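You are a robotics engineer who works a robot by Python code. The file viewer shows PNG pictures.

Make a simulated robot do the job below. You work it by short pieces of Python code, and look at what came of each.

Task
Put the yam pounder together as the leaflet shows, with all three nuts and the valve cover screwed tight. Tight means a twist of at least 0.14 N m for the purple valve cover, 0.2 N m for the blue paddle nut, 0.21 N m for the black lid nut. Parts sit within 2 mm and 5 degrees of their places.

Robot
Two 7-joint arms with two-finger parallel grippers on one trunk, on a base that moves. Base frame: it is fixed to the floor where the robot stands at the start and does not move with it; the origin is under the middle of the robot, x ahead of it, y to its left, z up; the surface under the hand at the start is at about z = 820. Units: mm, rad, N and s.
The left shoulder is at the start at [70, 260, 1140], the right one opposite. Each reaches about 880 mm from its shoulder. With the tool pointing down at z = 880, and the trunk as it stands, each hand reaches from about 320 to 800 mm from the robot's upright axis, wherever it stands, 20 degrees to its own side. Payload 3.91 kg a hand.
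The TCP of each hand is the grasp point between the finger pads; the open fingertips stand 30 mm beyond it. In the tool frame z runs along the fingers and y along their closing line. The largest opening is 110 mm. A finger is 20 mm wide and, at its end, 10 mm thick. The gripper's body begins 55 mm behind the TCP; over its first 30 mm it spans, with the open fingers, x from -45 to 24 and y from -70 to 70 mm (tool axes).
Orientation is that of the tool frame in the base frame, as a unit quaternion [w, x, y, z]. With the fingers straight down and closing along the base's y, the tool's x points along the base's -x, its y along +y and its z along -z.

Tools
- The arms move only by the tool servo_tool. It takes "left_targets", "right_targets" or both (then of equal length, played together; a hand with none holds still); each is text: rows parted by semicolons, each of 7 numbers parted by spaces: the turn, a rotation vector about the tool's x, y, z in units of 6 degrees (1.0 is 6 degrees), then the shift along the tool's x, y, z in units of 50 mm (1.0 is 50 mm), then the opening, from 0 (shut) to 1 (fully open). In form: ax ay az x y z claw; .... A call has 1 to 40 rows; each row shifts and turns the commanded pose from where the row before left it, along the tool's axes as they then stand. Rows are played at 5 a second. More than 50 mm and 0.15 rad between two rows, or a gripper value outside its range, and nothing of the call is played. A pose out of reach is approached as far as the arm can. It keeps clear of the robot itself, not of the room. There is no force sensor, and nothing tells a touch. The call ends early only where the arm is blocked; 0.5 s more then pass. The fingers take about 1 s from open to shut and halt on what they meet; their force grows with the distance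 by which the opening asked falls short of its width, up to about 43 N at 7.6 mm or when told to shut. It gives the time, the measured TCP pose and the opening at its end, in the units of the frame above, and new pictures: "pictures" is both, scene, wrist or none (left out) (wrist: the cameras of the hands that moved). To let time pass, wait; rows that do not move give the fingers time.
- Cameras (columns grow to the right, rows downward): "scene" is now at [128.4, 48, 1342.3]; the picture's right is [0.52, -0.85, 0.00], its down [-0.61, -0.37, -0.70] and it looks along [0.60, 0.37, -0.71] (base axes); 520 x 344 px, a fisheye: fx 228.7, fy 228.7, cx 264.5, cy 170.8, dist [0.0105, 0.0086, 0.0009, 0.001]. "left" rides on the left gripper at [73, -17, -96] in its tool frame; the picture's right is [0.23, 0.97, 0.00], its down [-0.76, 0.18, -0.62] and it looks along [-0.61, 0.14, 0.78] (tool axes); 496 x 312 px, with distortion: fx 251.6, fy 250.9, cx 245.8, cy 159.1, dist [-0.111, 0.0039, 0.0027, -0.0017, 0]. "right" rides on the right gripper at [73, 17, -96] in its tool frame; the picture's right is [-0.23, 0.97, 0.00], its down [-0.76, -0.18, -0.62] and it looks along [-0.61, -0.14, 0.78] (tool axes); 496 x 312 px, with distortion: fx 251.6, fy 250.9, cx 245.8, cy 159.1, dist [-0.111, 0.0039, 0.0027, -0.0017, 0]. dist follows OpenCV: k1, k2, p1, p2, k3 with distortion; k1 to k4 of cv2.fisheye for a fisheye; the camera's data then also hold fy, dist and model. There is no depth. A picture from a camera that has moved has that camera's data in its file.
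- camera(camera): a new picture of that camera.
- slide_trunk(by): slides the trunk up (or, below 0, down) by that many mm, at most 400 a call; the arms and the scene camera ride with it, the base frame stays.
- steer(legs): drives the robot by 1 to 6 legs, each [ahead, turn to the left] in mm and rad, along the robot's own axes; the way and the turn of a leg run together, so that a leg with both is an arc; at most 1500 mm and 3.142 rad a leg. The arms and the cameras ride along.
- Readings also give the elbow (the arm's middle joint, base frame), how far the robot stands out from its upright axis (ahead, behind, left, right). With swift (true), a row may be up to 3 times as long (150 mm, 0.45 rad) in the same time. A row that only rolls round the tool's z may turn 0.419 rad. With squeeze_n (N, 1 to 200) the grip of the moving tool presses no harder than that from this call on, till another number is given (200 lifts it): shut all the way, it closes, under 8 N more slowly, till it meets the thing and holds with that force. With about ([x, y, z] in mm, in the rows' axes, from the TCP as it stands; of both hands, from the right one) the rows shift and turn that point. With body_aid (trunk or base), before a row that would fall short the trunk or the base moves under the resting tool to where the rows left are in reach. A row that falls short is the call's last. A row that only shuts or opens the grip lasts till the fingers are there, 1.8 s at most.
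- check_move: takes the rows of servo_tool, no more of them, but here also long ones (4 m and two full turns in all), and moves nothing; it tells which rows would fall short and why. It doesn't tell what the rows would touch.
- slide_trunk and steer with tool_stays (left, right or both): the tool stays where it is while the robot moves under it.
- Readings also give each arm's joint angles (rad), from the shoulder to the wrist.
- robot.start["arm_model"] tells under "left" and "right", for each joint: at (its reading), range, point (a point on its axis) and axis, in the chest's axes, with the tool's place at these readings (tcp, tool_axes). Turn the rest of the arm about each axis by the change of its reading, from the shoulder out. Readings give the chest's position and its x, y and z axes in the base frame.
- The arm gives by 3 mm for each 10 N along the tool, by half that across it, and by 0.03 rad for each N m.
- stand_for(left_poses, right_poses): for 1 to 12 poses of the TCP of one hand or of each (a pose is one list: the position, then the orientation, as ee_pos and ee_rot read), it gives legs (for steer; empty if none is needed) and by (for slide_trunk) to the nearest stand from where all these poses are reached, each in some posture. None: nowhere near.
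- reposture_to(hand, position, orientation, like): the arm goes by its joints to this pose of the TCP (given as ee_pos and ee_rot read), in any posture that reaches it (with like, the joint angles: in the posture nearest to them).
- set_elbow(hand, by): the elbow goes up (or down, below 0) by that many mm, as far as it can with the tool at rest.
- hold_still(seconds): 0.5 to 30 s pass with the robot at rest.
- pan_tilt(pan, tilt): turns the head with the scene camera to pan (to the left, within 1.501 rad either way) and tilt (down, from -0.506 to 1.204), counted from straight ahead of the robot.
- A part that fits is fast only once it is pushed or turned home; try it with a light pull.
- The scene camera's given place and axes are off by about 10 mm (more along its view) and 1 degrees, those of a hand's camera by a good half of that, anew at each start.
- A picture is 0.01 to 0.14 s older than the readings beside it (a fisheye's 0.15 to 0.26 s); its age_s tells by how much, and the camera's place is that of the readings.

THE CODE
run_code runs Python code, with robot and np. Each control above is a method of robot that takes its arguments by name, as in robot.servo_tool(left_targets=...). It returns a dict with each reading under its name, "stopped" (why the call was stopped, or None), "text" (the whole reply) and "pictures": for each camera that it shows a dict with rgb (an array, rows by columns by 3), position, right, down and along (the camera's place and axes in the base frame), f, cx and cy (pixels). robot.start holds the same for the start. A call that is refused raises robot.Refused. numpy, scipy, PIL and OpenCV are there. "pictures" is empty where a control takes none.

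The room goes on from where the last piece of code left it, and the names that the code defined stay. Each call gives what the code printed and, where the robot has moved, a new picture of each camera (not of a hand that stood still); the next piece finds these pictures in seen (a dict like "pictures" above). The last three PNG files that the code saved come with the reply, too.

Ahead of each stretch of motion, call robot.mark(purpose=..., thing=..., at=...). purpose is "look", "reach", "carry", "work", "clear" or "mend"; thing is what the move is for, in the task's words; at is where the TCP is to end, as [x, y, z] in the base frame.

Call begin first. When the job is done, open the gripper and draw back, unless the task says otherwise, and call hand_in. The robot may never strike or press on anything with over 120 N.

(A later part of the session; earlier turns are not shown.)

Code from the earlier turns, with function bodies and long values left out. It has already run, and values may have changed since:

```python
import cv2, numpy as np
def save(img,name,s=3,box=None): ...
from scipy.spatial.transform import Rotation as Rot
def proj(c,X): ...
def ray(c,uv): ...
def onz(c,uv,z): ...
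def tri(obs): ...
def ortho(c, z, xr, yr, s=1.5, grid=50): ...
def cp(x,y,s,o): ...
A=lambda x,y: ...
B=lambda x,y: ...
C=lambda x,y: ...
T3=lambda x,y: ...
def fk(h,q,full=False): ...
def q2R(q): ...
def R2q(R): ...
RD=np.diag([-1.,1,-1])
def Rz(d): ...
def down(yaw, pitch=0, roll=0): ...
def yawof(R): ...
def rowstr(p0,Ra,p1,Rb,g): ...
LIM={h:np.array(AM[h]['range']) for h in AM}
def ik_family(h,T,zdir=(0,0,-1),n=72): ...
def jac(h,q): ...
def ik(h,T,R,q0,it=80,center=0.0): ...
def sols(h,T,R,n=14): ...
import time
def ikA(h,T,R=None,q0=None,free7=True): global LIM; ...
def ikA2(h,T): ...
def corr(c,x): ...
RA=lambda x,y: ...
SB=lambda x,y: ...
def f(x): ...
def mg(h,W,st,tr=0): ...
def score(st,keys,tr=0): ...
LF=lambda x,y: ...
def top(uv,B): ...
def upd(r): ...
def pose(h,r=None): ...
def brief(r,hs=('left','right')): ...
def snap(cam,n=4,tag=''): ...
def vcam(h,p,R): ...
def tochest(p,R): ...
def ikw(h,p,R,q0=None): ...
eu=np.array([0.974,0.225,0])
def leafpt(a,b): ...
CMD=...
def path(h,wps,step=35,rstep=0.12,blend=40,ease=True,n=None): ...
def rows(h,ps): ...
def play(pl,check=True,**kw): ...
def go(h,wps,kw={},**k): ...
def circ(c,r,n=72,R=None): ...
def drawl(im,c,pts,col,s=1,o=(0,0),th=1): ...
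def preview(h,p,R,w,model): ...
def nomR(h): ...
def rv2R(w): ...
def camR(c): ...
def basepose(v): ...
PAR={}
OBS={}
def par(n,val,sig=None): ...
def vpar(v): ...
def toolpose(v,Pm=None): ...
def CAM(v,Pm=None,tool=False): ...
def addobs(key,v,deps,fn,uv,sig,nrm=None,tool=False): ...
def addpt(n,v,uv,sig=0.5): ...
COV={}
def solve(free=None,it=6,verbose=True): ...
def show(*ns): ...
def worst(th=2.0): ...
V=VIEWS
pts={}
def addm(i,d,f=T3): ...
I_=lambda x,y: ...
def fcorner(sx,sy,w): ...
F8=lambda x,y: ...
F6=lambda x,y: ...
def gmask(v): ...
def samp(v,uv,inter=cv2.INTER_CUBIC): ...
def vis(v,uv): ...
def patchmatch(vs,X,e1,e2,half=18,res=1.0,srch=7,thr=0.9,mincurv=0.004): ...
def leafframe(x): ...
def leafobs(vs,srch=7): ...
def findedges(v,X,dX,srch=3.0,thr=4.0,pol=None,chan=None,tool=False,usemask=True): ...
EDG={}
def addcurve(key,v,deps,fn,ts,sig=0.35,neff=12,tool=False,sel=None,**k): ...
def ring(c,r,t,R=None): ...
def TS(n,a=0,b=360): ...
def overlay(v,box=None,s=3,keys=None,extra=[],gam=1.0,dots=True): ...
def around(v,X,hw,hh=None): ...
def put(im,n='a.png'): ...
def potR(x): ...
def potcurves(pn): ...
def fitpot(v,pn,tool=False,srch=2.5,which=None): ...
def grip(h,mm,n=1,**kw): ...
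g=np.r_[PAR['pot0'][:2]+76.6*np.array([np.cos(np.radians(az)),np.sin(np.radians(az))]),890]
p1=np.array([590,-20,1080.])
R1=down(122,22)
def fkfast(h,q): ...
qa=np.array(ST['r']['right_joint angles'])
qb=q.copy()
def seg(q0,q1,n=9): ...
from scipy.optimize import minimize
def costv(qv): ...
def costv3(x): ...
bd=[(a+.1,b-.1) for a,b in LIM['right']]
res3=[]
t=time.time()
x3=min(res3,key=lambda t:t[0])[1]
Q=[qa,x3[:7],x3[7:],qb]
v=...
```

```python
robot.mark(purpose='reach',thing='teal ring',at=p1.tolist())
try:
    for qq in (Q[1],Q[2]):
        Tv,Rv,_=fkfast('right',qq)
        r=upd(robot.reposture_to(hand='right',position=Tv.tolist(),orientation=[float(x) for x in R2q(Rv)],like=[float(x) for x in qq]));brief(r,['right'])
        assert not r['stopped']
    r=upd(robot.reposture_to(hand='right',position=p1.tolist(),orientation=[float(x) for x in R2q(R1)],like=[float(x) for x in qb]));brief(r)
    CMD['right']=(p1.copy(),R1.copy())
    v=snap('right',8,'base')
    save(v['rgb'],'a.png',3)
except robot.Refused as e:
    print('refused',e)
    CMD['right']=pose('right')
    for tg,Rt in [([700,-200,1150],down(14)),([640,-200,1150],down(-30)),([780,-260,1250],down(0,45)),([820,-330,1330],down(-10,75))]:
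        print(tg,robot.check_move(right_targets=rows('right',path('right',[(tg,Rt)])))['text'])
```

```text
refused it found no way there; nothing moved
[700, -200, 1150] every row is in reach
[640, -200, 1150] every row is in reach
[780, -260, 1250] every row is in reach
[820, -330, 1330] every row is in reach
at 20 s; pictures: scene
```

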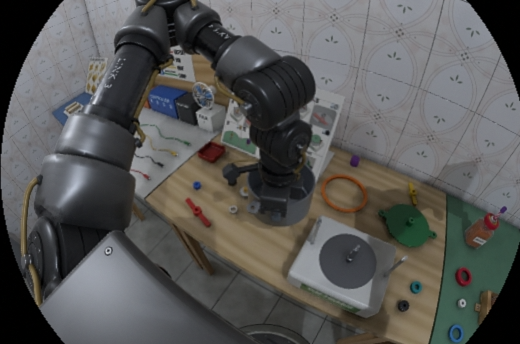

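```python
def swivel(h,p,R,q0):
    T,Rr=tochest(p,R);old=LIM[h].copy();LIM[h][:]=[-9,9]
    try:
        q=np.array(q0);T0,Ra=fk(h,q)
        for t in np.linspace(0,1,8)[1:]:
            q,e,_=ik(h,T0+(T-T0)*t,Ra@rv2R(t*Rot.from_matrix(Ra.T@Rr).as_rotvec()),q,it=10)
        out=[q.copy()];prev=np.array([0,0,-1,0,0,0,0.])
        for i in range(160):
            n=np.linalg.svd(jac(h,q)[2])[2][-1];n*=np.sign(n@prev);prev=n
            q,e,_=ik(h,T,Rr,q+n*0.08,it=5);out.append(q.copy())
            if q[2]<-2.1: break
    finally: LIM[h][:]=old
    o=np.array(out);return o,np.minimum(o-old[:,0],old[:,1]-o).min(0)
for tg,Rt in [([780,-260,1250],down(0,45)),([800,-260,1200],down(0,45)),([820,-300,1200],down(-10,55)),([820,-330,1330],down(-10,75)),([760,-260,1150],down(0,45)),([800,-220,1150],down(0,45))]:
    o,m=swivel('right',tg,Rt,qa);print(tg,np.round(m,2),np.round(o[0],2),np.round(o[-1],2),'elbow min z',round(min(fkfast('right',x)[2][3][2] for x in o[::4])))
```

```text
[780, -260, 1250] [ 0.38  0.19  0.46  0.65 -3.48  1.24 -0.85] [ 2.4  -0.19  1.82  1.86  1.16 -0.03 -3.06] [ 2.59  1.06 -2.11  1.84  4.94 -0.09 -3.78] elbow min z 1226
[800, -260, 1200] [ 0.5   0.21  0.45  0.65 -3.57  1.12 -0.89] [ 2.3  -0.16  1.87  1.86  1.12 -0.15 -3.06] [ 2.46  1.09 -2.12  1.85  5.04 -0.19 -3.79] elbow min z 1179
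[820, -300, 1200] [ 0.53  0.21  0.41  0.63 -3.61  0.89 -0.84] [ 2.24 -0.16  1.86  1.89  0.97 -0.37 -2.92] [ 2.44  1.13 -2.15  1.86  5.08 -0.44 -3.71] elbow min z 1156
[820, -330, 1330] [ 0.34  0.24  0.46  0.65 -3.71  0.69 -1.13] [ 2.4  -0.14  1.81  1.87  0.95 -0.54 -2.96] [ 2.62  1.21 -2.11  1.85  5.17 -0.6  -3.92] elbow min z 1195
[760, -260, 1150] [ 0.53  0.2   0.44  0.44 -3.55  1.33 -0.73] [ 2.25 -0.17  1.87  2.07  1.17 -0.28 -3.25] [ 2.44  1.19 -2.13  2.07  5.02 -0.3  -3.69] elbow min z 1125
[800, -220, 1150] [ 0.64  0.1   0.46  0.56 -3.63  1.12 -0.75] [ 2.21 -0.26  1.92  1.95  1.08 -0.28 -3.03] [ 2.33  1.04 -2.11  1.94  5.09 -0.31 -3.65] elbow min z 1132
at 20 s; pictures: none, as the robot has not moved
```

```python
for tg,Rt in [([940,-330,1180],down(-15,70)),([930,-330,1150],down(-15,60)),([900,-360,1200],down(-20,75)),([960,-280,1170],down(-10,65)),([900,-400,1150],down(-22,60)),([920,-340,1130],down(-17,50))]:
    o,m=swivel('right',tg,Rt,qa);print(tg,round(np.array(tg)@eu),np.round(m,2),np.round(o[0],2),np.round(o[-1],2),'elbow min z',round(min(fkfast('right',x)[2][3][2] for x in o[::4])))
    print('   ',robot.check_move(right_targets=rows('right',path('right',[(tg,Rt)])))['text'])
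```

```text
[940, -330, 1180] 841 [0.83 0.24 0.41 0.96 0.61 0.71 0.52] [ 2.03 -0.08  2.    1.53  0.49 -0.55 -2.48] [ 2.14  1.06 -2.15  1.52 -0.67 -0.66  2.27] elbow min z 1012
    every row is in reach
[930, -330, 1150] 832 [0.85 0.28 0.45 0.98 0.27 0.55 0.46] [ 2.03 -0.05  1.99  1.5   0.62 -0.4  -2.54] [ 2.12  1.03 -2.11  1.47 -0.83 -0.53  2.34] elbow min z 1014
    every row is in reach
[900, -360, 1200] 796 [0.76 0.22 0.42 0.8  0.6  0.69 0.57] [ 2.04 -0.12  1.94  1.7   0.44 -0.68 -2.43] [ 2.21  1.17 -2.15  1.67 -0.73 -0.83  2.29] elbow min z 997
    every row is in reach
[960, -280, 1170] 872 [0.86 0.22 0.41 1.03 0.49 0.66 0.49] [ 2.03 -0.1   2.03  1.45  0.56 -0.44 -2.51] [ 2.11  0.94 -2.15  1.43 -0.7  -0.53  2.31] elbow min z 1025
    every row is in reach
[900, -400, 1150] 787 [0.81 0.37 0.46 0.94 0.22 0.53 0.47] [ 2.03  0.03  1.94  1.54  0.62 -0.4  -2.53] [ 2.16  1.15 -2.1   1.5  -0.9  -0.58  2.33] elbow min z 1010
    every row is in reach
[920, -340, 1130] 820 [ 0.84  0.34  0.42  1.04 -0.03  0.4   0.47] [ 2.03 -0.    1.98  1.42  0.71 -0.19 -2.54] [ 2.13  0.99 -2.14  1.38 -0.97 -0.36  2.4 ] elbow min z 1027
    every row is in reach
at 20 s; pictures: scene
```

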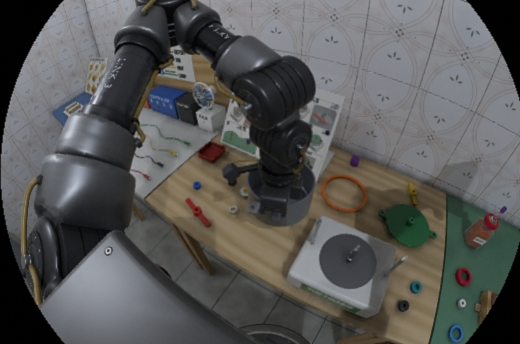

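```python
tg=np.array([935,-325,1220.]);Rt=down(-14,72)
robot.mark(purpose='reach',thing='teal ring',at=p1.tolist())
r=go('right',[(tg,Rt)],step=40,rstep=0.14)
def rep(h,p,R,q):
    try:
        r=upd(robot.reposture_to(hand=h,position=[float(x) for x in p],orientation=[float(x) for x in R2q(R)],like=[float(x) for x in q]));brief(r,[h]);CMD[h]=(np.array(p,float),R.copy());return not r['stopped']
    except robot.Refused as e:
        print('refused',e);return False
ok=rep('right',p1,R1,qb)
if ok:
    v=snap('right',8,'base');save(v['rgb'],'a.png',3)
```

```text
NOTE ["right joints allow a turn about the tool's z of: [5.934, -4.887]"]
t 22.4 right cmd [ 935. -325. 1220.] yaw -14.0 err [ 0.6  0.  -0.3] [-0.0013  0.0036 -0.0022] w 110.3 q [2.112, -0.093, 1.991, 1.553, 0.529, -0.529, -2.536]
t 30.4 stopped None base [120.6, 78.8, 0.236] chest [121.3, 82.6, 1201.8]
  right [ 590.   -19.4 1081.4] yaw 121.85 zdir [-0.1995  0.3197 -0.9263] w 110.3 q [2.112, 0.794, -1.888, 2.121, -1.07, 0.552, 1.14]
at 30 s; pictures: scene, right, a.png
```

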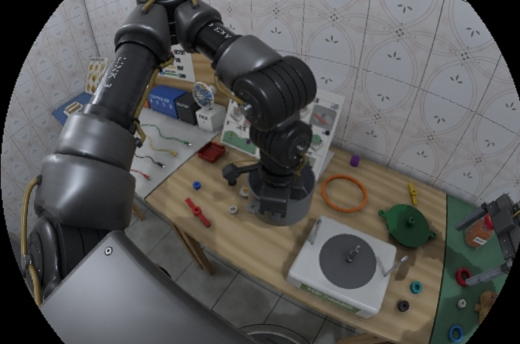

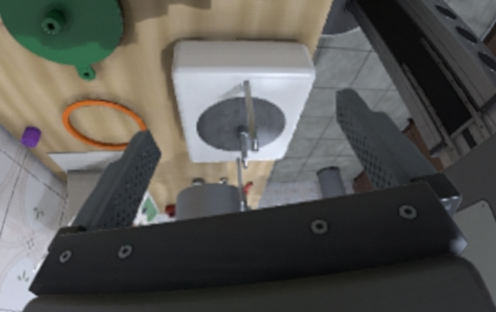

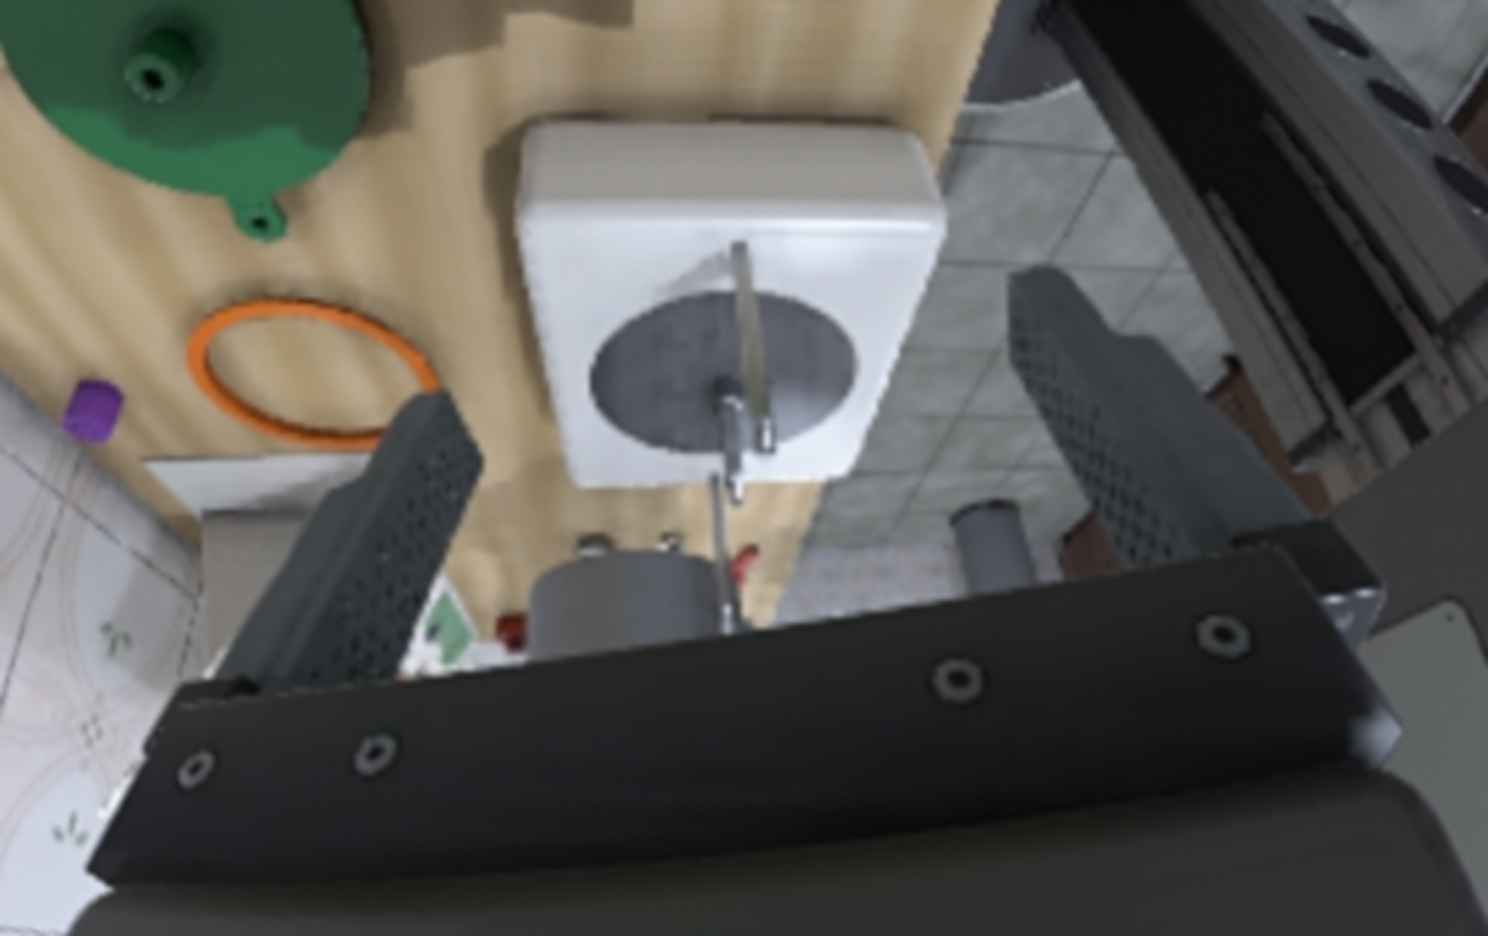

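```python
print([(v['id'],v['cam'],v['tag']) for v in V[8:]])
vb=V[-1];s=snap('scene',8,'base')
put(overlay(vb,(185,65,300,215),7),'a.png')
put(overlay(s,(290,200,420,310),9),'b.png')
```

```text
[(8, 'left', 'potpre'), (9, 'scene', 'potpre'), (10, 'left', 'potgrip'), (11, 'left', 'potlift'), (12, 'scene', 'potlift'), (13, 'right', 'base')]
at 30 s; pictures: a.png, b.png
```

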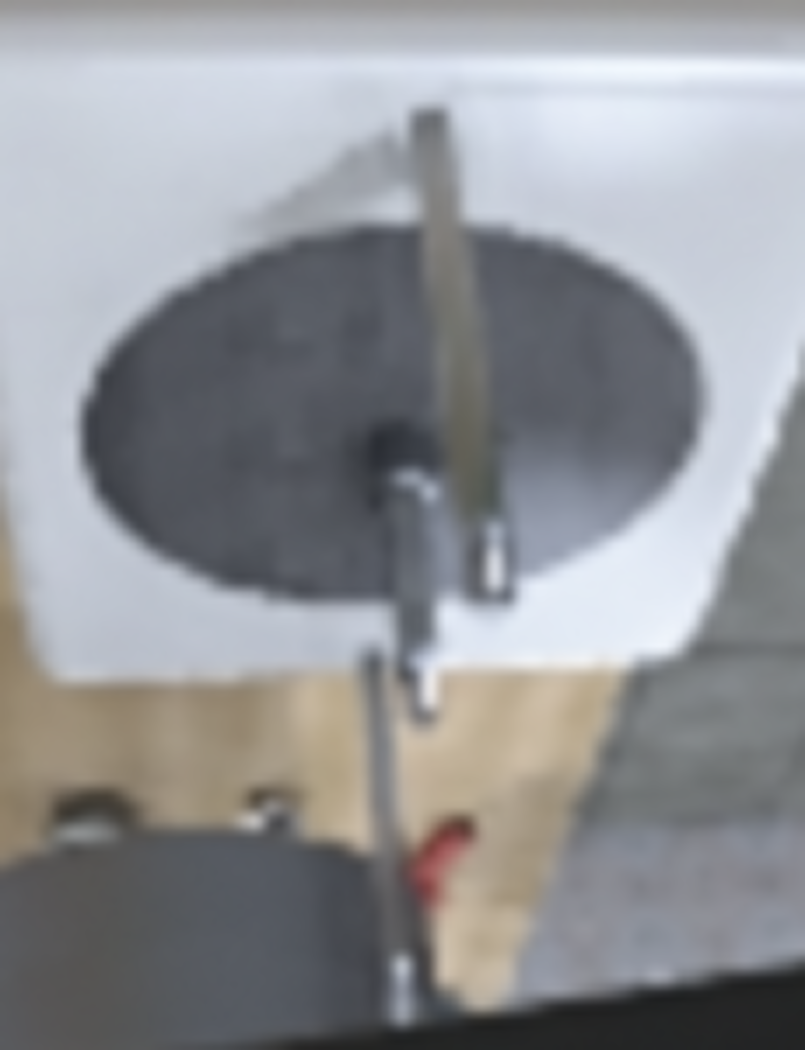

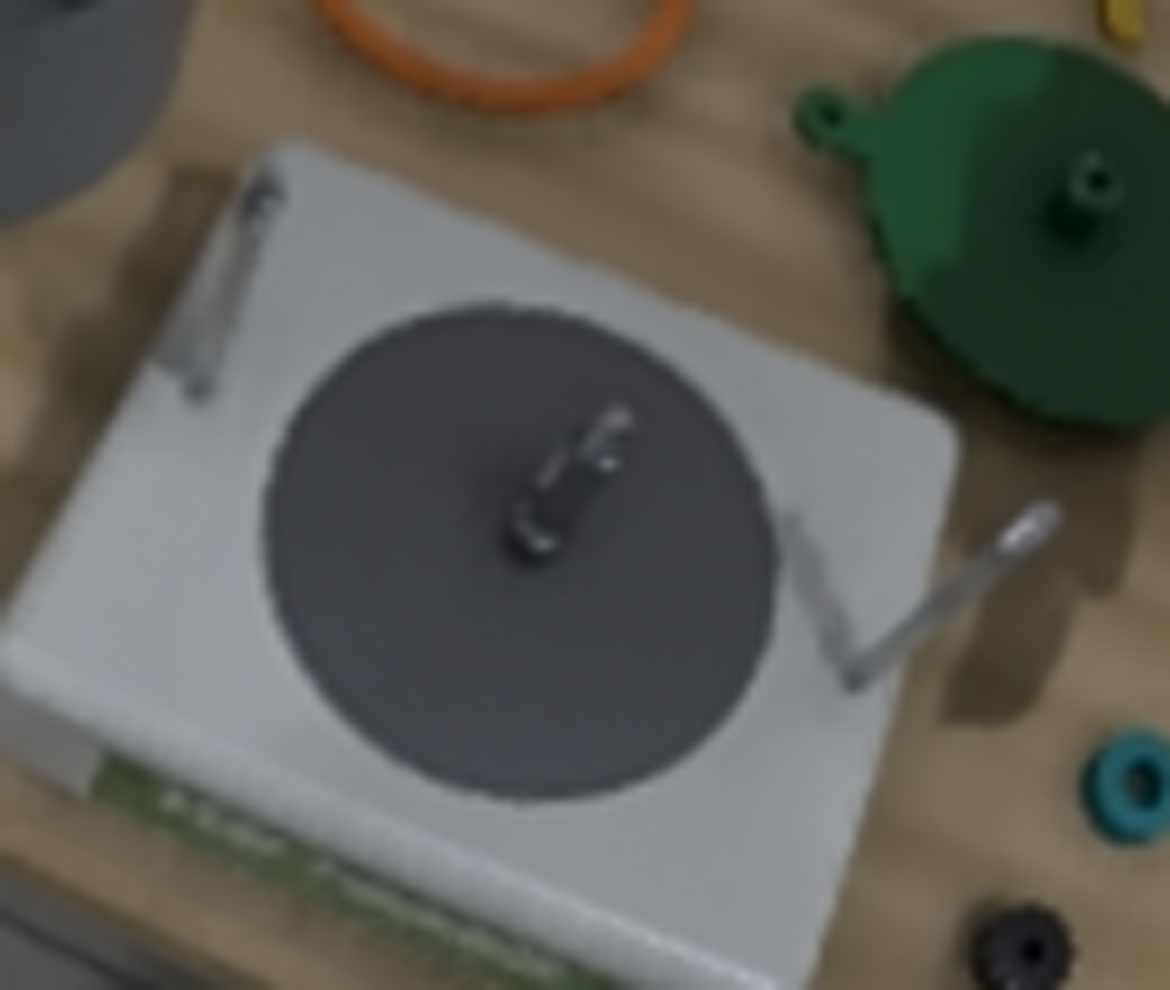

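```python
par('base',[504,180.5,898,15.3],[20,20,20,10]);par('based',[72,98,3.3,108,72,7,4],[9,0.5,2,9,9,2,2])
def bpt(Pm,s,h):
    b=Pm['base'];a=np.radians(b[3]);d=Pm['based'][1]*s
    return np.array([b[0]-np.sin(a)*d,b[1]+np.cos(a)*d,b[2]+h])
disc=lambda Pm,t:ring(Pm['base'][:3],Pm['based'][0],t)
E7=lambda x,y:cp(x,y,7,(185,65));E9=lambda x,y:cp(x,y,9,(290,200))
for k in [k for k in OBS if k[0] in('shT','shF','stRF','stLF','stLT','stRT','hole','earN','earF','fc2')]: del OBS[k]
bf={'shT':lambda Pm:bpt(Pm,0,Pm['based'][4]),'shF':lambda Pm:bpt(Pm,0,0),'stRF':lambda Pm:bpt(Pm,-1,0),'stLF':lambda Pm:bpt(Pm,1,0),'stRT':lambda Pm:bpt(Pm,-1,Pm['based'][3]),'stLT':lambda Pm:bpt(Pm,1,Pm['based'][3])}
addm(13,dict(stRF=(430,121),stRT=(492,589),shT=(424,713),stLF=(373,657)),E7)
addm(14,dict(stRF=(855,680),stRT=(1044,514),shT=(618,418),stLF=(198,387),stLT=(268,183),shF=(533,541),lidearL=(828,114),lidtop=(1097,181),teal=(1141,783),blackR=(1031,947)),E9)
addm(13,dict(lidtop=(152,79),lidearL=(260,222),purple=(88,425)))
for n in bf:
    for i,u in pts[n]: addobs(n,V[i],['base','based'],bf[n],u,0.6)
for n in ('lidtop','lidearL','purple','teal','blackR'):
    for i,u in pts[n]: addpt(n,V[i],u,0.5)
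solve();show('base','based','x_right')
par('gask0',[730,322,826,70,80],[20,20,20,20,20])
put(np.hstack([overlay(V[13],(50,60,300,215),3,extra=[disc(PAR,TS(60)),ring(PAR['gask0'][:3],75,TS(60))]),overlay(V[3],(300,160,420,315),3,extra=[disc(PAR,TS(60)),ring(PAR['gask0'][:3],75,TS(60))])]))
```

```text
cost 262.7 n 1167 params 293
base [505.68, 181.13, 899.51, 15.33] +- [0.54, 0.57, 0.96, 0.18]
based [72.0, 98.02, 3.3, 104.73, 71.83, 7.0, 4.0] +- [9.0, 0.29, 2.0, 0.83, 0.79, 2.0, 2.0]
x_right [2.2111, 1.2863, -3.7415, 0.0016, 0.0035, 0.0003] +- [0.4851, 0.5882, 0.8526, 0.0026, 0.0024, 0.0017]
at 30 s; pictures: a.png
```

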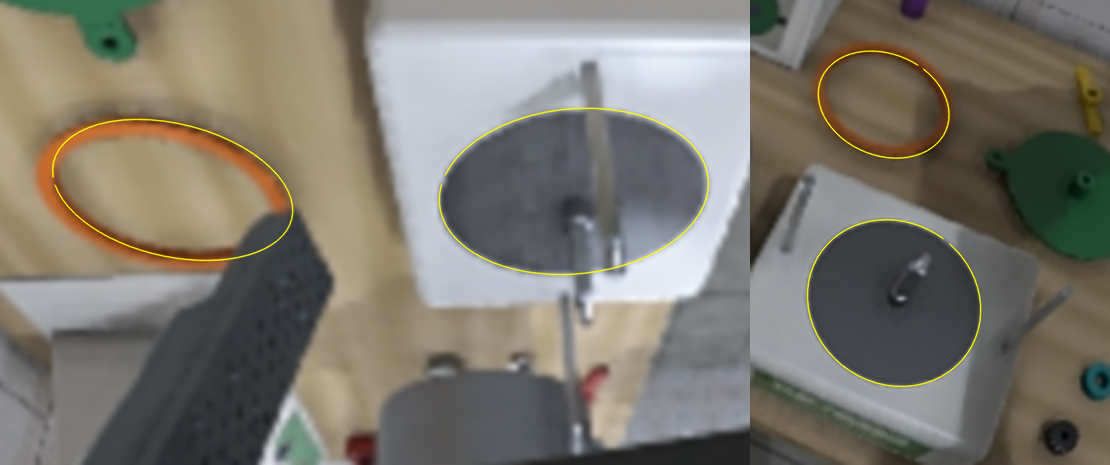

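```python
def addridge(key,v,deps,fn,ts,chan,srch=7,thr=25,sig=0.4,neff=12,tool=False):
    ts=np.array(ts,float);c=CAM(v,tool=tool);X=fn(PAR,ts);uv=proj(c,X);t=proj(c,fn(PAR,ts+1e-3))-uv;t/=np.linalg.norm(t,axis=1,keepdims=True);n=np.stack([t[:,1],-t[:,0]],1)
    s=np.arange(-srch,srch+.01,.25);G=uv[:,None]+s[None,:,None]*n[:,None];pr=samp(v,G)@np.array(chan,float);ok=vis(v,G).all(1);e=np.zeros(len(ts))
    for i in range(len(ts)):
        j=pr[i].argmax();l=pr[i,:j+1].min();r_=pr[i,j:].min()
        if pr[i,j]-max(l,r_)<thr: ok[i]=False;continue
        a=j;b=j;ha=(pr[i,j]+l)/2;hb=(pr[i,j]+r_)/2
        while pr[i,a]>ha:a-=1
        while pr[i,b]>hb:b+=1
        e[i]=(np.interp(ha,pr[i,a:a+2],s[a:a+2])+np.interp(-hb,-pr[i,b-1:b+1],s[b-1:b+1]))/2
    OBS.pop((key,v['id']),None);EDG.pop((key,v['id']),None)
    if ok.sum()<3: return 0
    uv=uv+e[:,None]*n;t2=ts[ok];addobs(key,v,deps,lambda Pm:fn(Pm,t2),uv[ok],sig*max(1,np.sqrt(ok.sum()/neff)),n[ok],tool=tool);EDG[(key,v['id'])]=(uv[ok],fn,ts,tool);return int(ok.sum())
par('gask0',[735,323,826,77],[20,20,20,20])
gk=lambda Pm,t:ring(Pm['gask0'][:3],Pm['gask0'][3],t)
for it in range(2):
    print([addcurve('disc',V[i],['base','based'],disc,TS(60),pol=-1,thr=12,srch=2.5,sig=0.25) for i in (0,1,3,8,11,13,14)])
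    print([addridge('gask',V[i],['gask0'],gk,TS(48),[1,-1.3,0.3],thr=12) for i in (0,1,3,4,5,7,13,14)])
    solve()
# pot in the left hand (tool frame pose, expressed with z up by flipping)
def inhand(pn):
    def mk(f): return lambda Pm,t:(Pm[pn][:3]+f(Pm['potd'],t)@potR(Pm[pn]).T)@RD.T
    return mk
def potcurves(pn):
    def mk(f): return lambda Pm,t:(Pm[pn][:3]+f(Pm['potd'],t)@potR(Pm[pn]).T)@(RD.T if pn.endswith('H') else np.eye(3))
    return {'rimin':mk(lambda d,t:ring([0,0,d[2]],d[0],t)),'rimout':mk(lambda d,t:ring([0,0,d[2]],d[1],t)),'hole':mk(lambda d,t:ring([0,0,0],d[7],t)),
     'earA':mk(lambda d,t:ring([-d[3],0,d[4]],d[5],t)),'earAh':mk(lambda d,t:ring([-d[3],0,d[4]],d[6],t)),'earB':mk(lambda d,t:ring([d[3],0,d[4]],d[5],t)),'earBh':mk(lambda d,t:ring([d[3],0,d[4]],d[6],t))}
par('potH',[0,77,-68.5,0,0,60],[3,3,1.2,.01,.01,3])
for it in range(2):
    print(fitpot(V[11],'potH',tool=True,srch=4 if it==0 else 2,which=['rimin','hole','earA','earAh']));solve()
worst(2);show('x_left','x_right','base','based','gask0','potd','potH')
put(overlay(V[11],(190,0,496,270),4.5))
```

```text
[60, 33, 60, 5, 15, 57, 60]
[48, 21, 48, 19, 23, 39, 34, 48]
cost 343.6 n 1737 params 303
[60, 33, 60, 5, 15, 58, 60]
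[48, 23, 48, 19, 23, 39, 33, 48]
cost 350.0 n 1739 params 303
{'rimin': 10, 'hole': 20, 'earA': 11, 'earAh': 13}
cost 429.6 n 1793 params 309
{'rimin': 18, 'hole': 20, 'earA': 16, 'earAh': 16}
cost 409.6 n 1809 params 309
x_left [2.9139, -0.4762, 0.7729, -0.0042, 0.0023, 0.0089] +- [0.256, 0.4308, 0.5991, 0.0012, 0.0011, 0.001]
x_right [1.785, 1.053, -3.6295, 0.0007, 0.0067, -0.0023] +- [0.4046, 0.5297, 0.6804, 0.0018, 0.0018, 0.0013]
base [504.94, 181.3, 900.07, 15.32] +- [0.39, 0.39, 0.68, 0.18]
based [71.32, 98.0, 3.3, 104.41, 71.75, 7.0, 4.0] +- [0.1, 0.28, 2.0, 0.65, 0.65, 2.0, 2.0]
gask0 [733.55, 325.92, 828.45, 73.05] +- [0.66, 0.45, 0.82, 0.16]
potd [74.62, 78.94, 82.77, 97.97, 72.14, 12.98, 4.54, 7.72] +- [0.14, 0.21, 0.25, 0.2, 0.3, 0.07, 0.05, 0.06]
potH [-1.15, 76.67, -68.15, -0.0, -0.01, 61.55] +- [0.39, 0.3, 0.68, 0.0, 0.0, 0.11]
at 30 s; pictures: a.png
```

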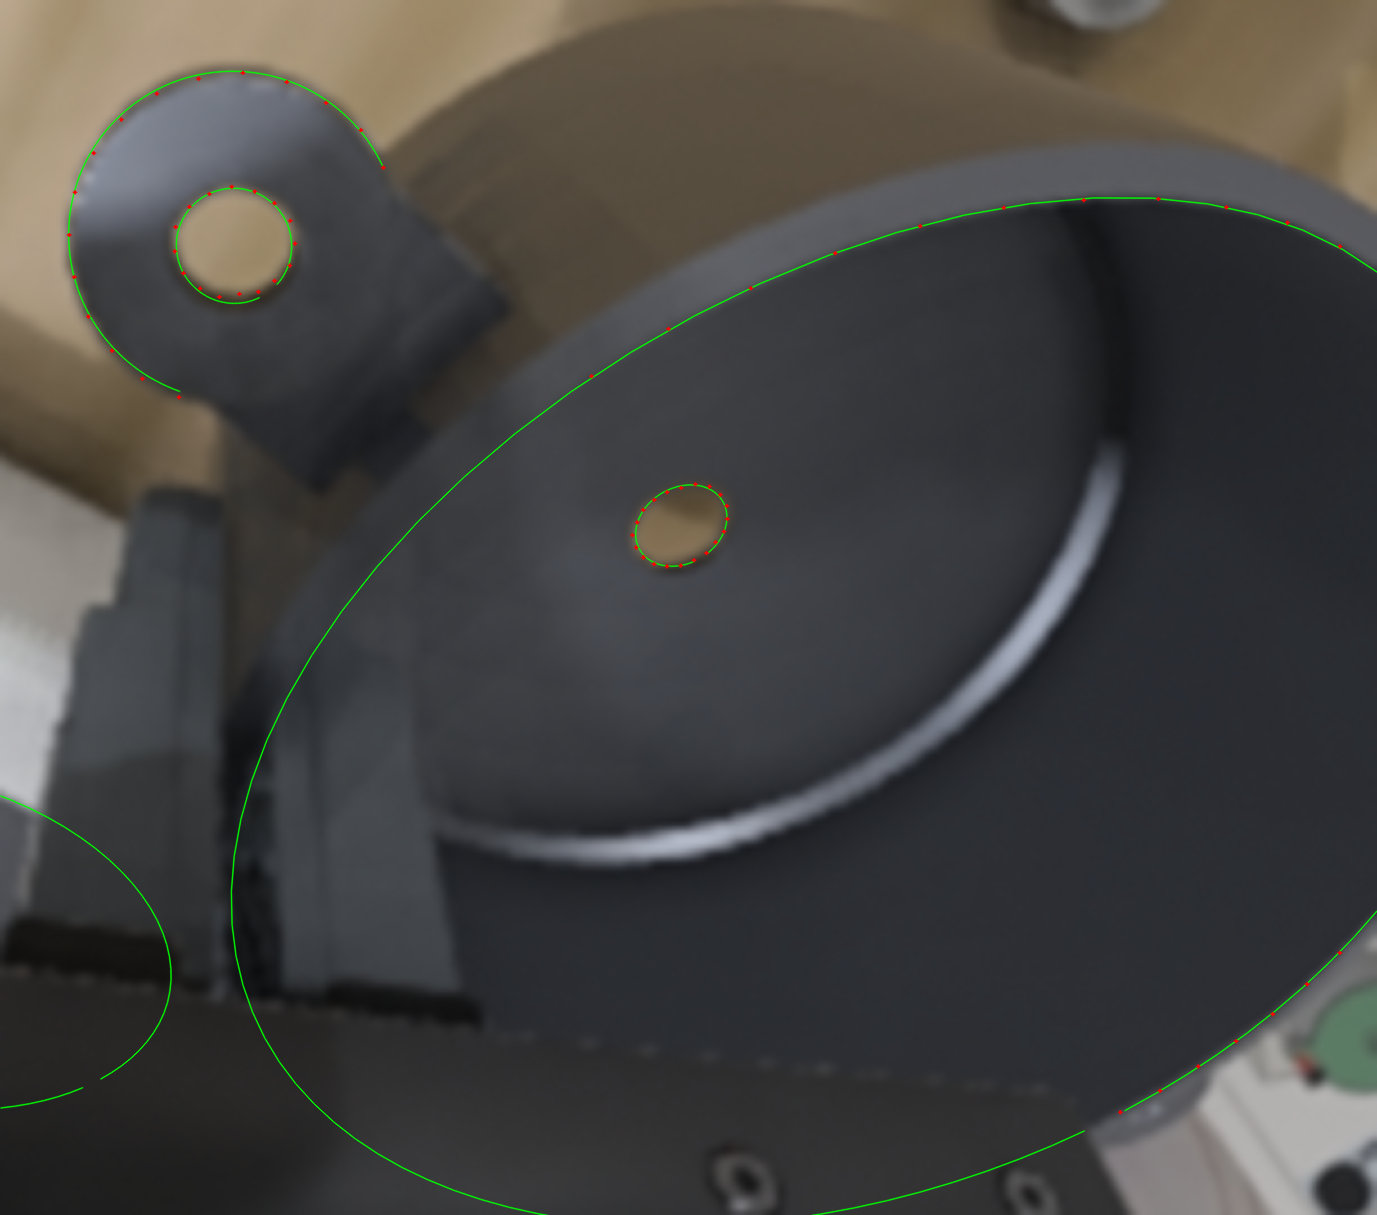

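```python
print(PAR['potH'],COV['potH'])
def pot_tool(z,dx=0,dy=0,dyaw=0):
    x=PAR['potH'];b=PAR['base']
    Ru=Rz(b[3]+90-180+dyaw)@potR(x).T
    return np.array([b[0]+dx,b[1]+dy,z])-Ru@x[:3],Ru@RD
SAG=-0.0135
def sagcomp(p,R,k=1): return p+[0,0,1.0*k],R@rv2R(np.array([SAG*k,0,0]))
pp,RR=pot_tool(986);print(pp,yawof(RR),RR[:,2])
pp,RR=sagcomp(pp,RR)
robot.mark(purpose='carry',thing='pot',at=pot_tool(903)[0].tolist())
ps=path('left',[([452,365,1102],down(-72)),([pp[0],pp[1],1102],RR),(pp,RR)],step=30,blend=22)
for p,R,_ in ps:
    c=p+R@RD@PAR['potH'][:3];print(np.round(c),round(np.linalg.norm(c[:2]-bpt(PAR,1,0)[:2])),round(yawof(R)))
print(robot.check_move(left_targets=rows('left',ps))['text'])
```

```text
[-1.15276636e+00  7.66742716e+01 -6.81482463e+01 -2.72733156e-03
 -7.00646387e-03  6.15482492e+01] [0.39265506 0.30086501 0.6764319  0.00168851 0.00201791 0.1088728 ]
[ 450.5891078   235.66651578 1053.92912922] -136.2227022457224 [ 0.00694579  0.00287815 -0.99997174]
[505. 403. 946.] 130 -57
[512. 399. 973.] 128 -62
[ 518.  395. 1000.] 125 -66
[ 523.  388. 1025.] 120 -71
[ 526.  372. 1032.] 107 -77
[ 528.  353. 1034.] 91 -83
[ 529.  332. 1034.] 75 -90
[ 528.  310. 1034.] 60 -96
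[ 527.  289. 1035.] 50 -102
[ 525.  268. 1035.] 47 -108
[ 522.  248. 1035.] 51 -115
[ 518.  227. 1035.] 62 -121
[ 513.  208. 1035.] 76 -127
[ 508.  191. 1032.] 89 -134
[ 506.  181. 1018.] 98 -136
[506. 181. 998.] 99 -136
[506. 181. 988.] 99 -136
every row is in reach
at 30 s; pictures: scene
```

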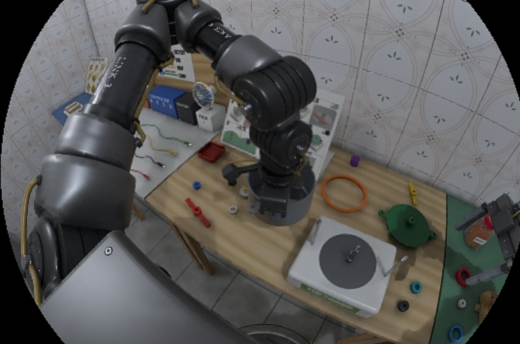

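```python
r=play({'left':ps})
vl=snap('left',6,'pothover');vr=snap('right',6,'pothover');vs=snap('scene',6,'pothover')
def studlines(): return [np.array([bpt(PAR,s,0),bpt(PAR,s,PAR['based'][3 if s else 4])]) for s in(-1,0,1)]+[ring(bpt(PAR,s,PAR['based'][3 if s else 4]),3.5,TS(20)) for s in (-1,0,1)]
def potworld(v):
    p,R=toolpose(v);return [p+f(PAR,TS(60))@R.T for f in potcurves('potH').values()]
put(overlay(vl,(150,0,400,180),6,extra=studlines()),'a.png')
put(overlay(vr,(150,60,350,220),7,extra=studlines()+potworld(vl)),'b.png')
```

```text
NOTE ["left joints allow a turn about the tool's z of: [4.014, -1.92]"]
t 34.2 left cmd [ 450.6  235.7 1054.9] yaw -136.2 err [ 0.7 -0.7 -1. ] [ 0.0009 -0.0012  0.0048] w 3.5 q [2.234, 0.152, -1.887, 2.299, -0.983, 0.339, 1.105]
at 34 s; pictures: scene, left, a.png, b.png
```

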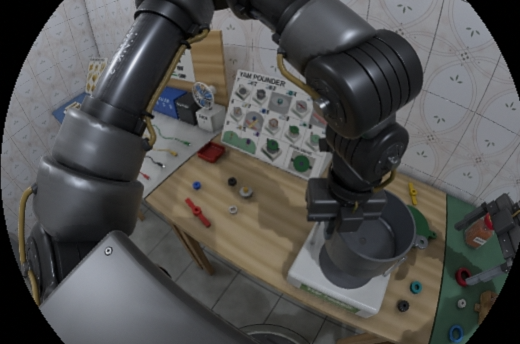

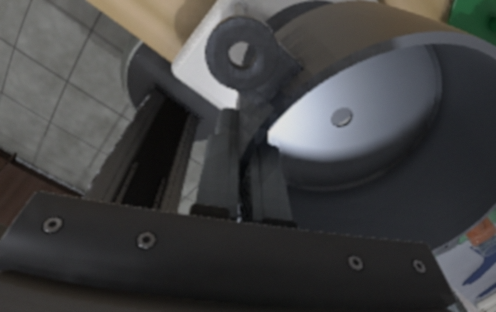

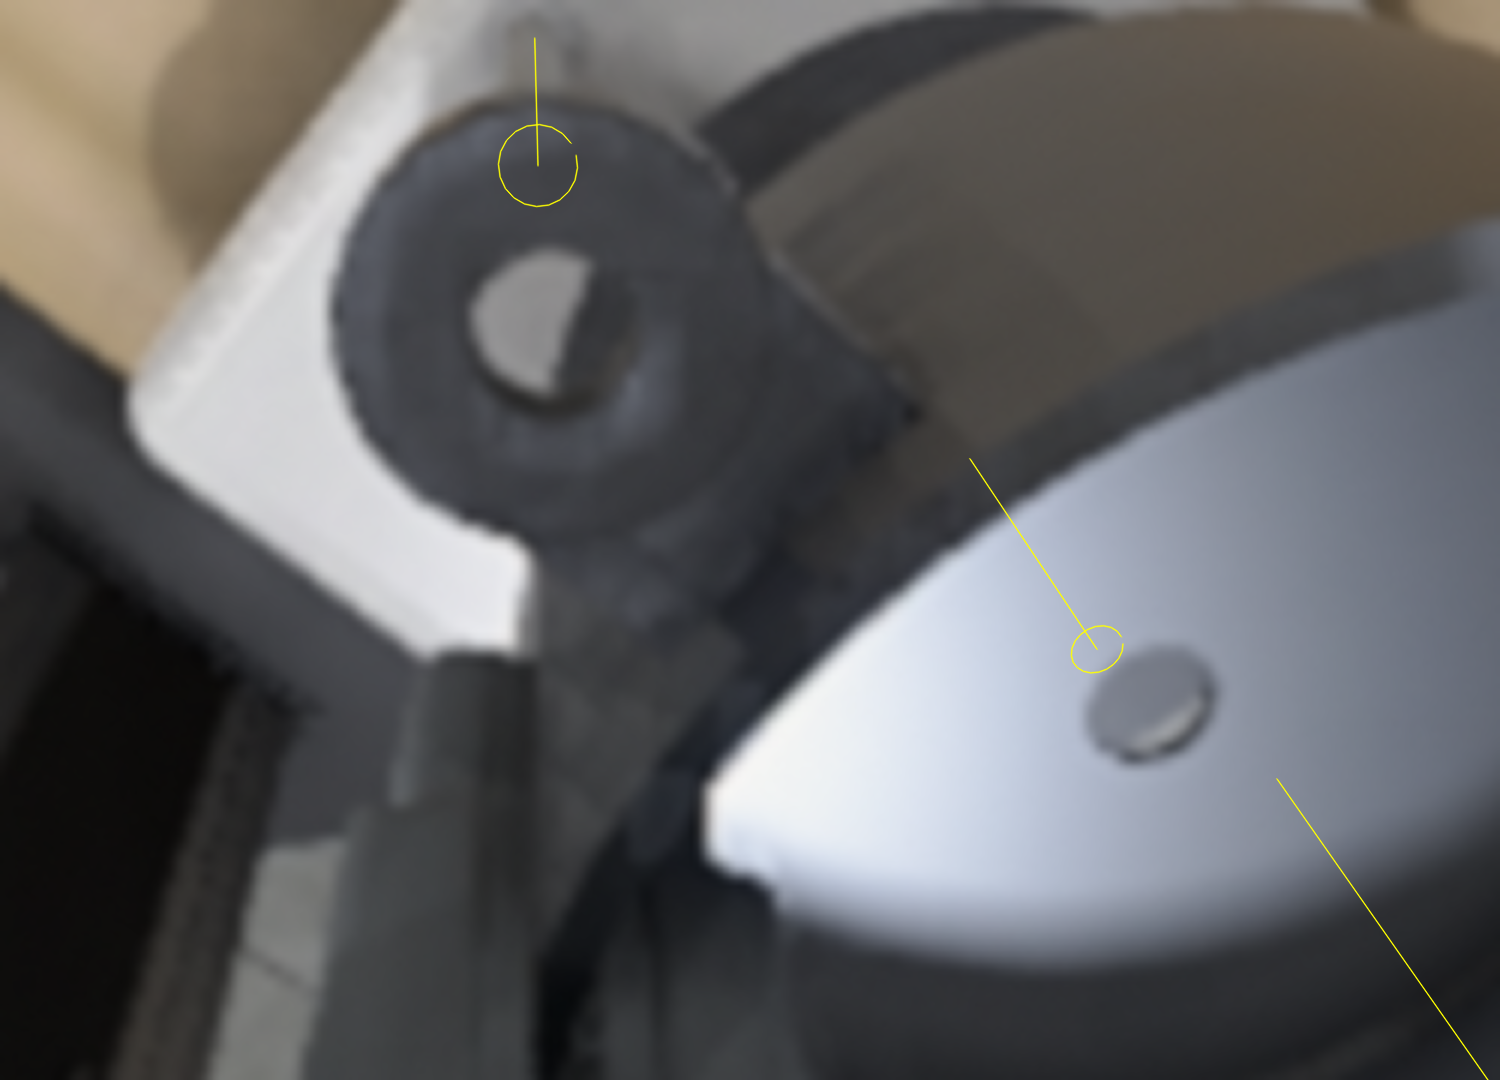

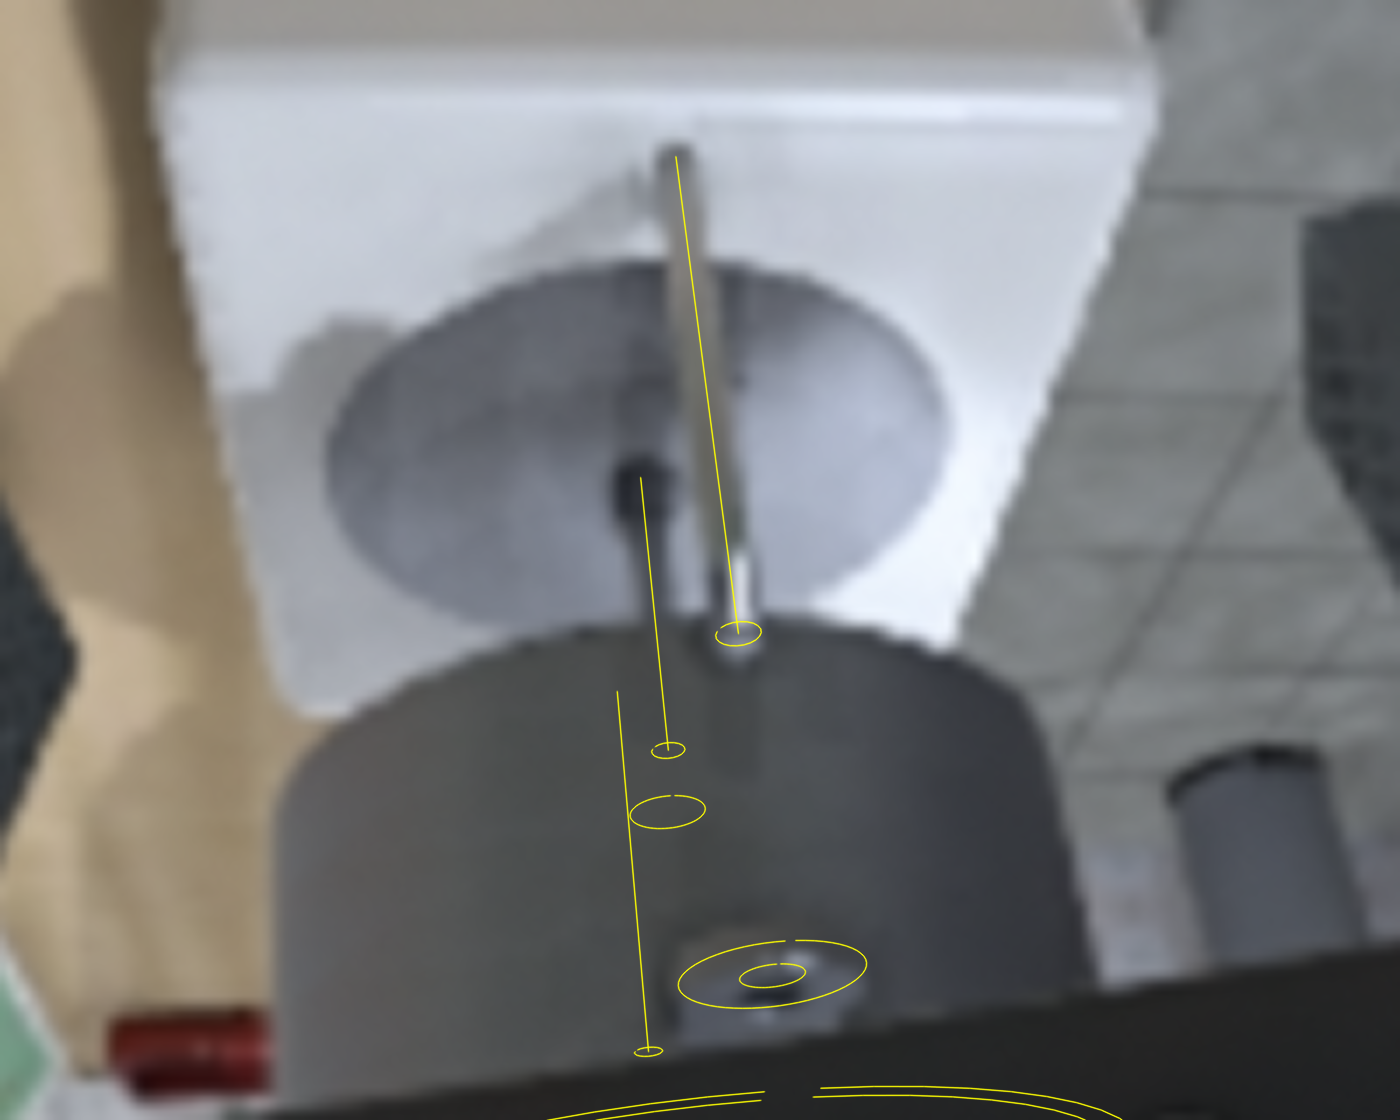

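```python
H6=lambda x,y:cp(x,y,6,(150,0));H7=lambda x,y:cp(x,y,7,(150,60))
addobs('stLF',vl,['base','based'],bf['stLF'],H6(540,42),0.7)
print(addcurve('disc',vl,['base','based'],disc,TS(120),pol=-1,thr=8,srch=3,sig=0.3,sel=lambda X,uv:((uv[:,1]<24)&(uv[:,0]>266)&(uv[:,0]<325))|(np.linalg.norm(uv-H6(550,325),axis=1)<9)))
print(addcurve('disc',vr,['base','based'],disc,TS(60),pol=-1,thr=12,srch=2.5,sig=0.25,sel=lambda X,uv:uv[:,1]<145),addridge('gask',vr,['gask0'],gk,TS(48),[1,-1.3,0.3],thr=12))
addobs('stRF',vr,['base','based'],bf['stRF'],H7(675,157),0.5);addobs('stRT',vr,['base','based'],bf['stRT'],H7(738,645),0.6);addobs('shF',vr,['base','based'],bf['shF'],H7(641,478),0.6)
def potpt(v,k):
    def fn(Pm):
        p,R=toolpose(v,Pm);d=Pm['potd'];x=Pm['potH'];X={'A':[-d[3],0,d[4]],'B':[d[3],0,d[4]],'C':[0,0,0]}[k]
        return p+R@RD@(x[:3]+potR(x)@X)
    return fn
addobs('earB',vr,['potH','potd',vpar(vl)],potpt(vl,'B'),H7(772,983),0.6)
solve();worst(2);show('x_left','x_right','base','based','potH',vpar(vl))
for k,s_ in (('A',1),('C',0),('B',-1)): print(k,np.round(potpt(vl,k)(PAR)-bpt(PAR,s_,0),2))
p,R=toolpose(vl);print(p-CMD['left'][0],Rot.from_matrix(R@CMD['left'][1].T).as_rotvec(),(R@RD@potR(PAR['potH']))[:,2])
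put(overlay(vl,(150,0,400,180),6,extra=studlines(),gam=0.7),'a.png')
put(overlay(vs,(300,180,430,300),9,extra=studlines()+potworld(vl),gam=0.7),'b.png')
```

```text
11
44 33
cost 438.5 n 1907 params 321
  bad ('stRT', 13) [0.1 2. ]
x_left [2.9079, -0.4597, 0.5161, -0.0039, 0.0027, 0.009] +- [0.248, 0.4246, 0.5394, 0.0011, 0.0011, 0.001]
x_right [1.7482, 0.7462, -3.4797, -0.0002, 0.0072, -0.003] +- [0.3789, 0.5043, 0.63, 0.0016, 0.0015, 0.0012]
base [504.81, 181.37, 900.16, 15.32] +- [0.29, 0.29, 0.64, 0.14]
based [71.42, 97.8, 3.3, 105.13, 71.77, 7.0, 4.0] +- [0.09, 0.25, 2.0, 0.54, 0.65, 2.0, 2.0]
potH [-1.39, 76.67, -67.9, -0.0, -0.01, 61.54] +- [0.33, 0.29, 0.63, 0.0, 0.0, 0.1]
v15 [0.2935, -0.1518, 0.166, -0.0002, -0.0006, 0.0001] +- [0.37, 0.37, 0.43, 0.0, 0.0, 0.0]
A [ 1.0400e+00 -1.3000e-01  1.5813e+02]
C [ 2.44 -0.78 87.13]
B [ 2.000e+00 -1.400e-01  1.605e+02]
[ 1.07103841 -0.54189327 -1.11300849] [ 0.00071337 -0.00274037  0.00503349] [-0.01277028  0.00895366  0.99987837]
at 34 s; pictures: a.png, b.png
```

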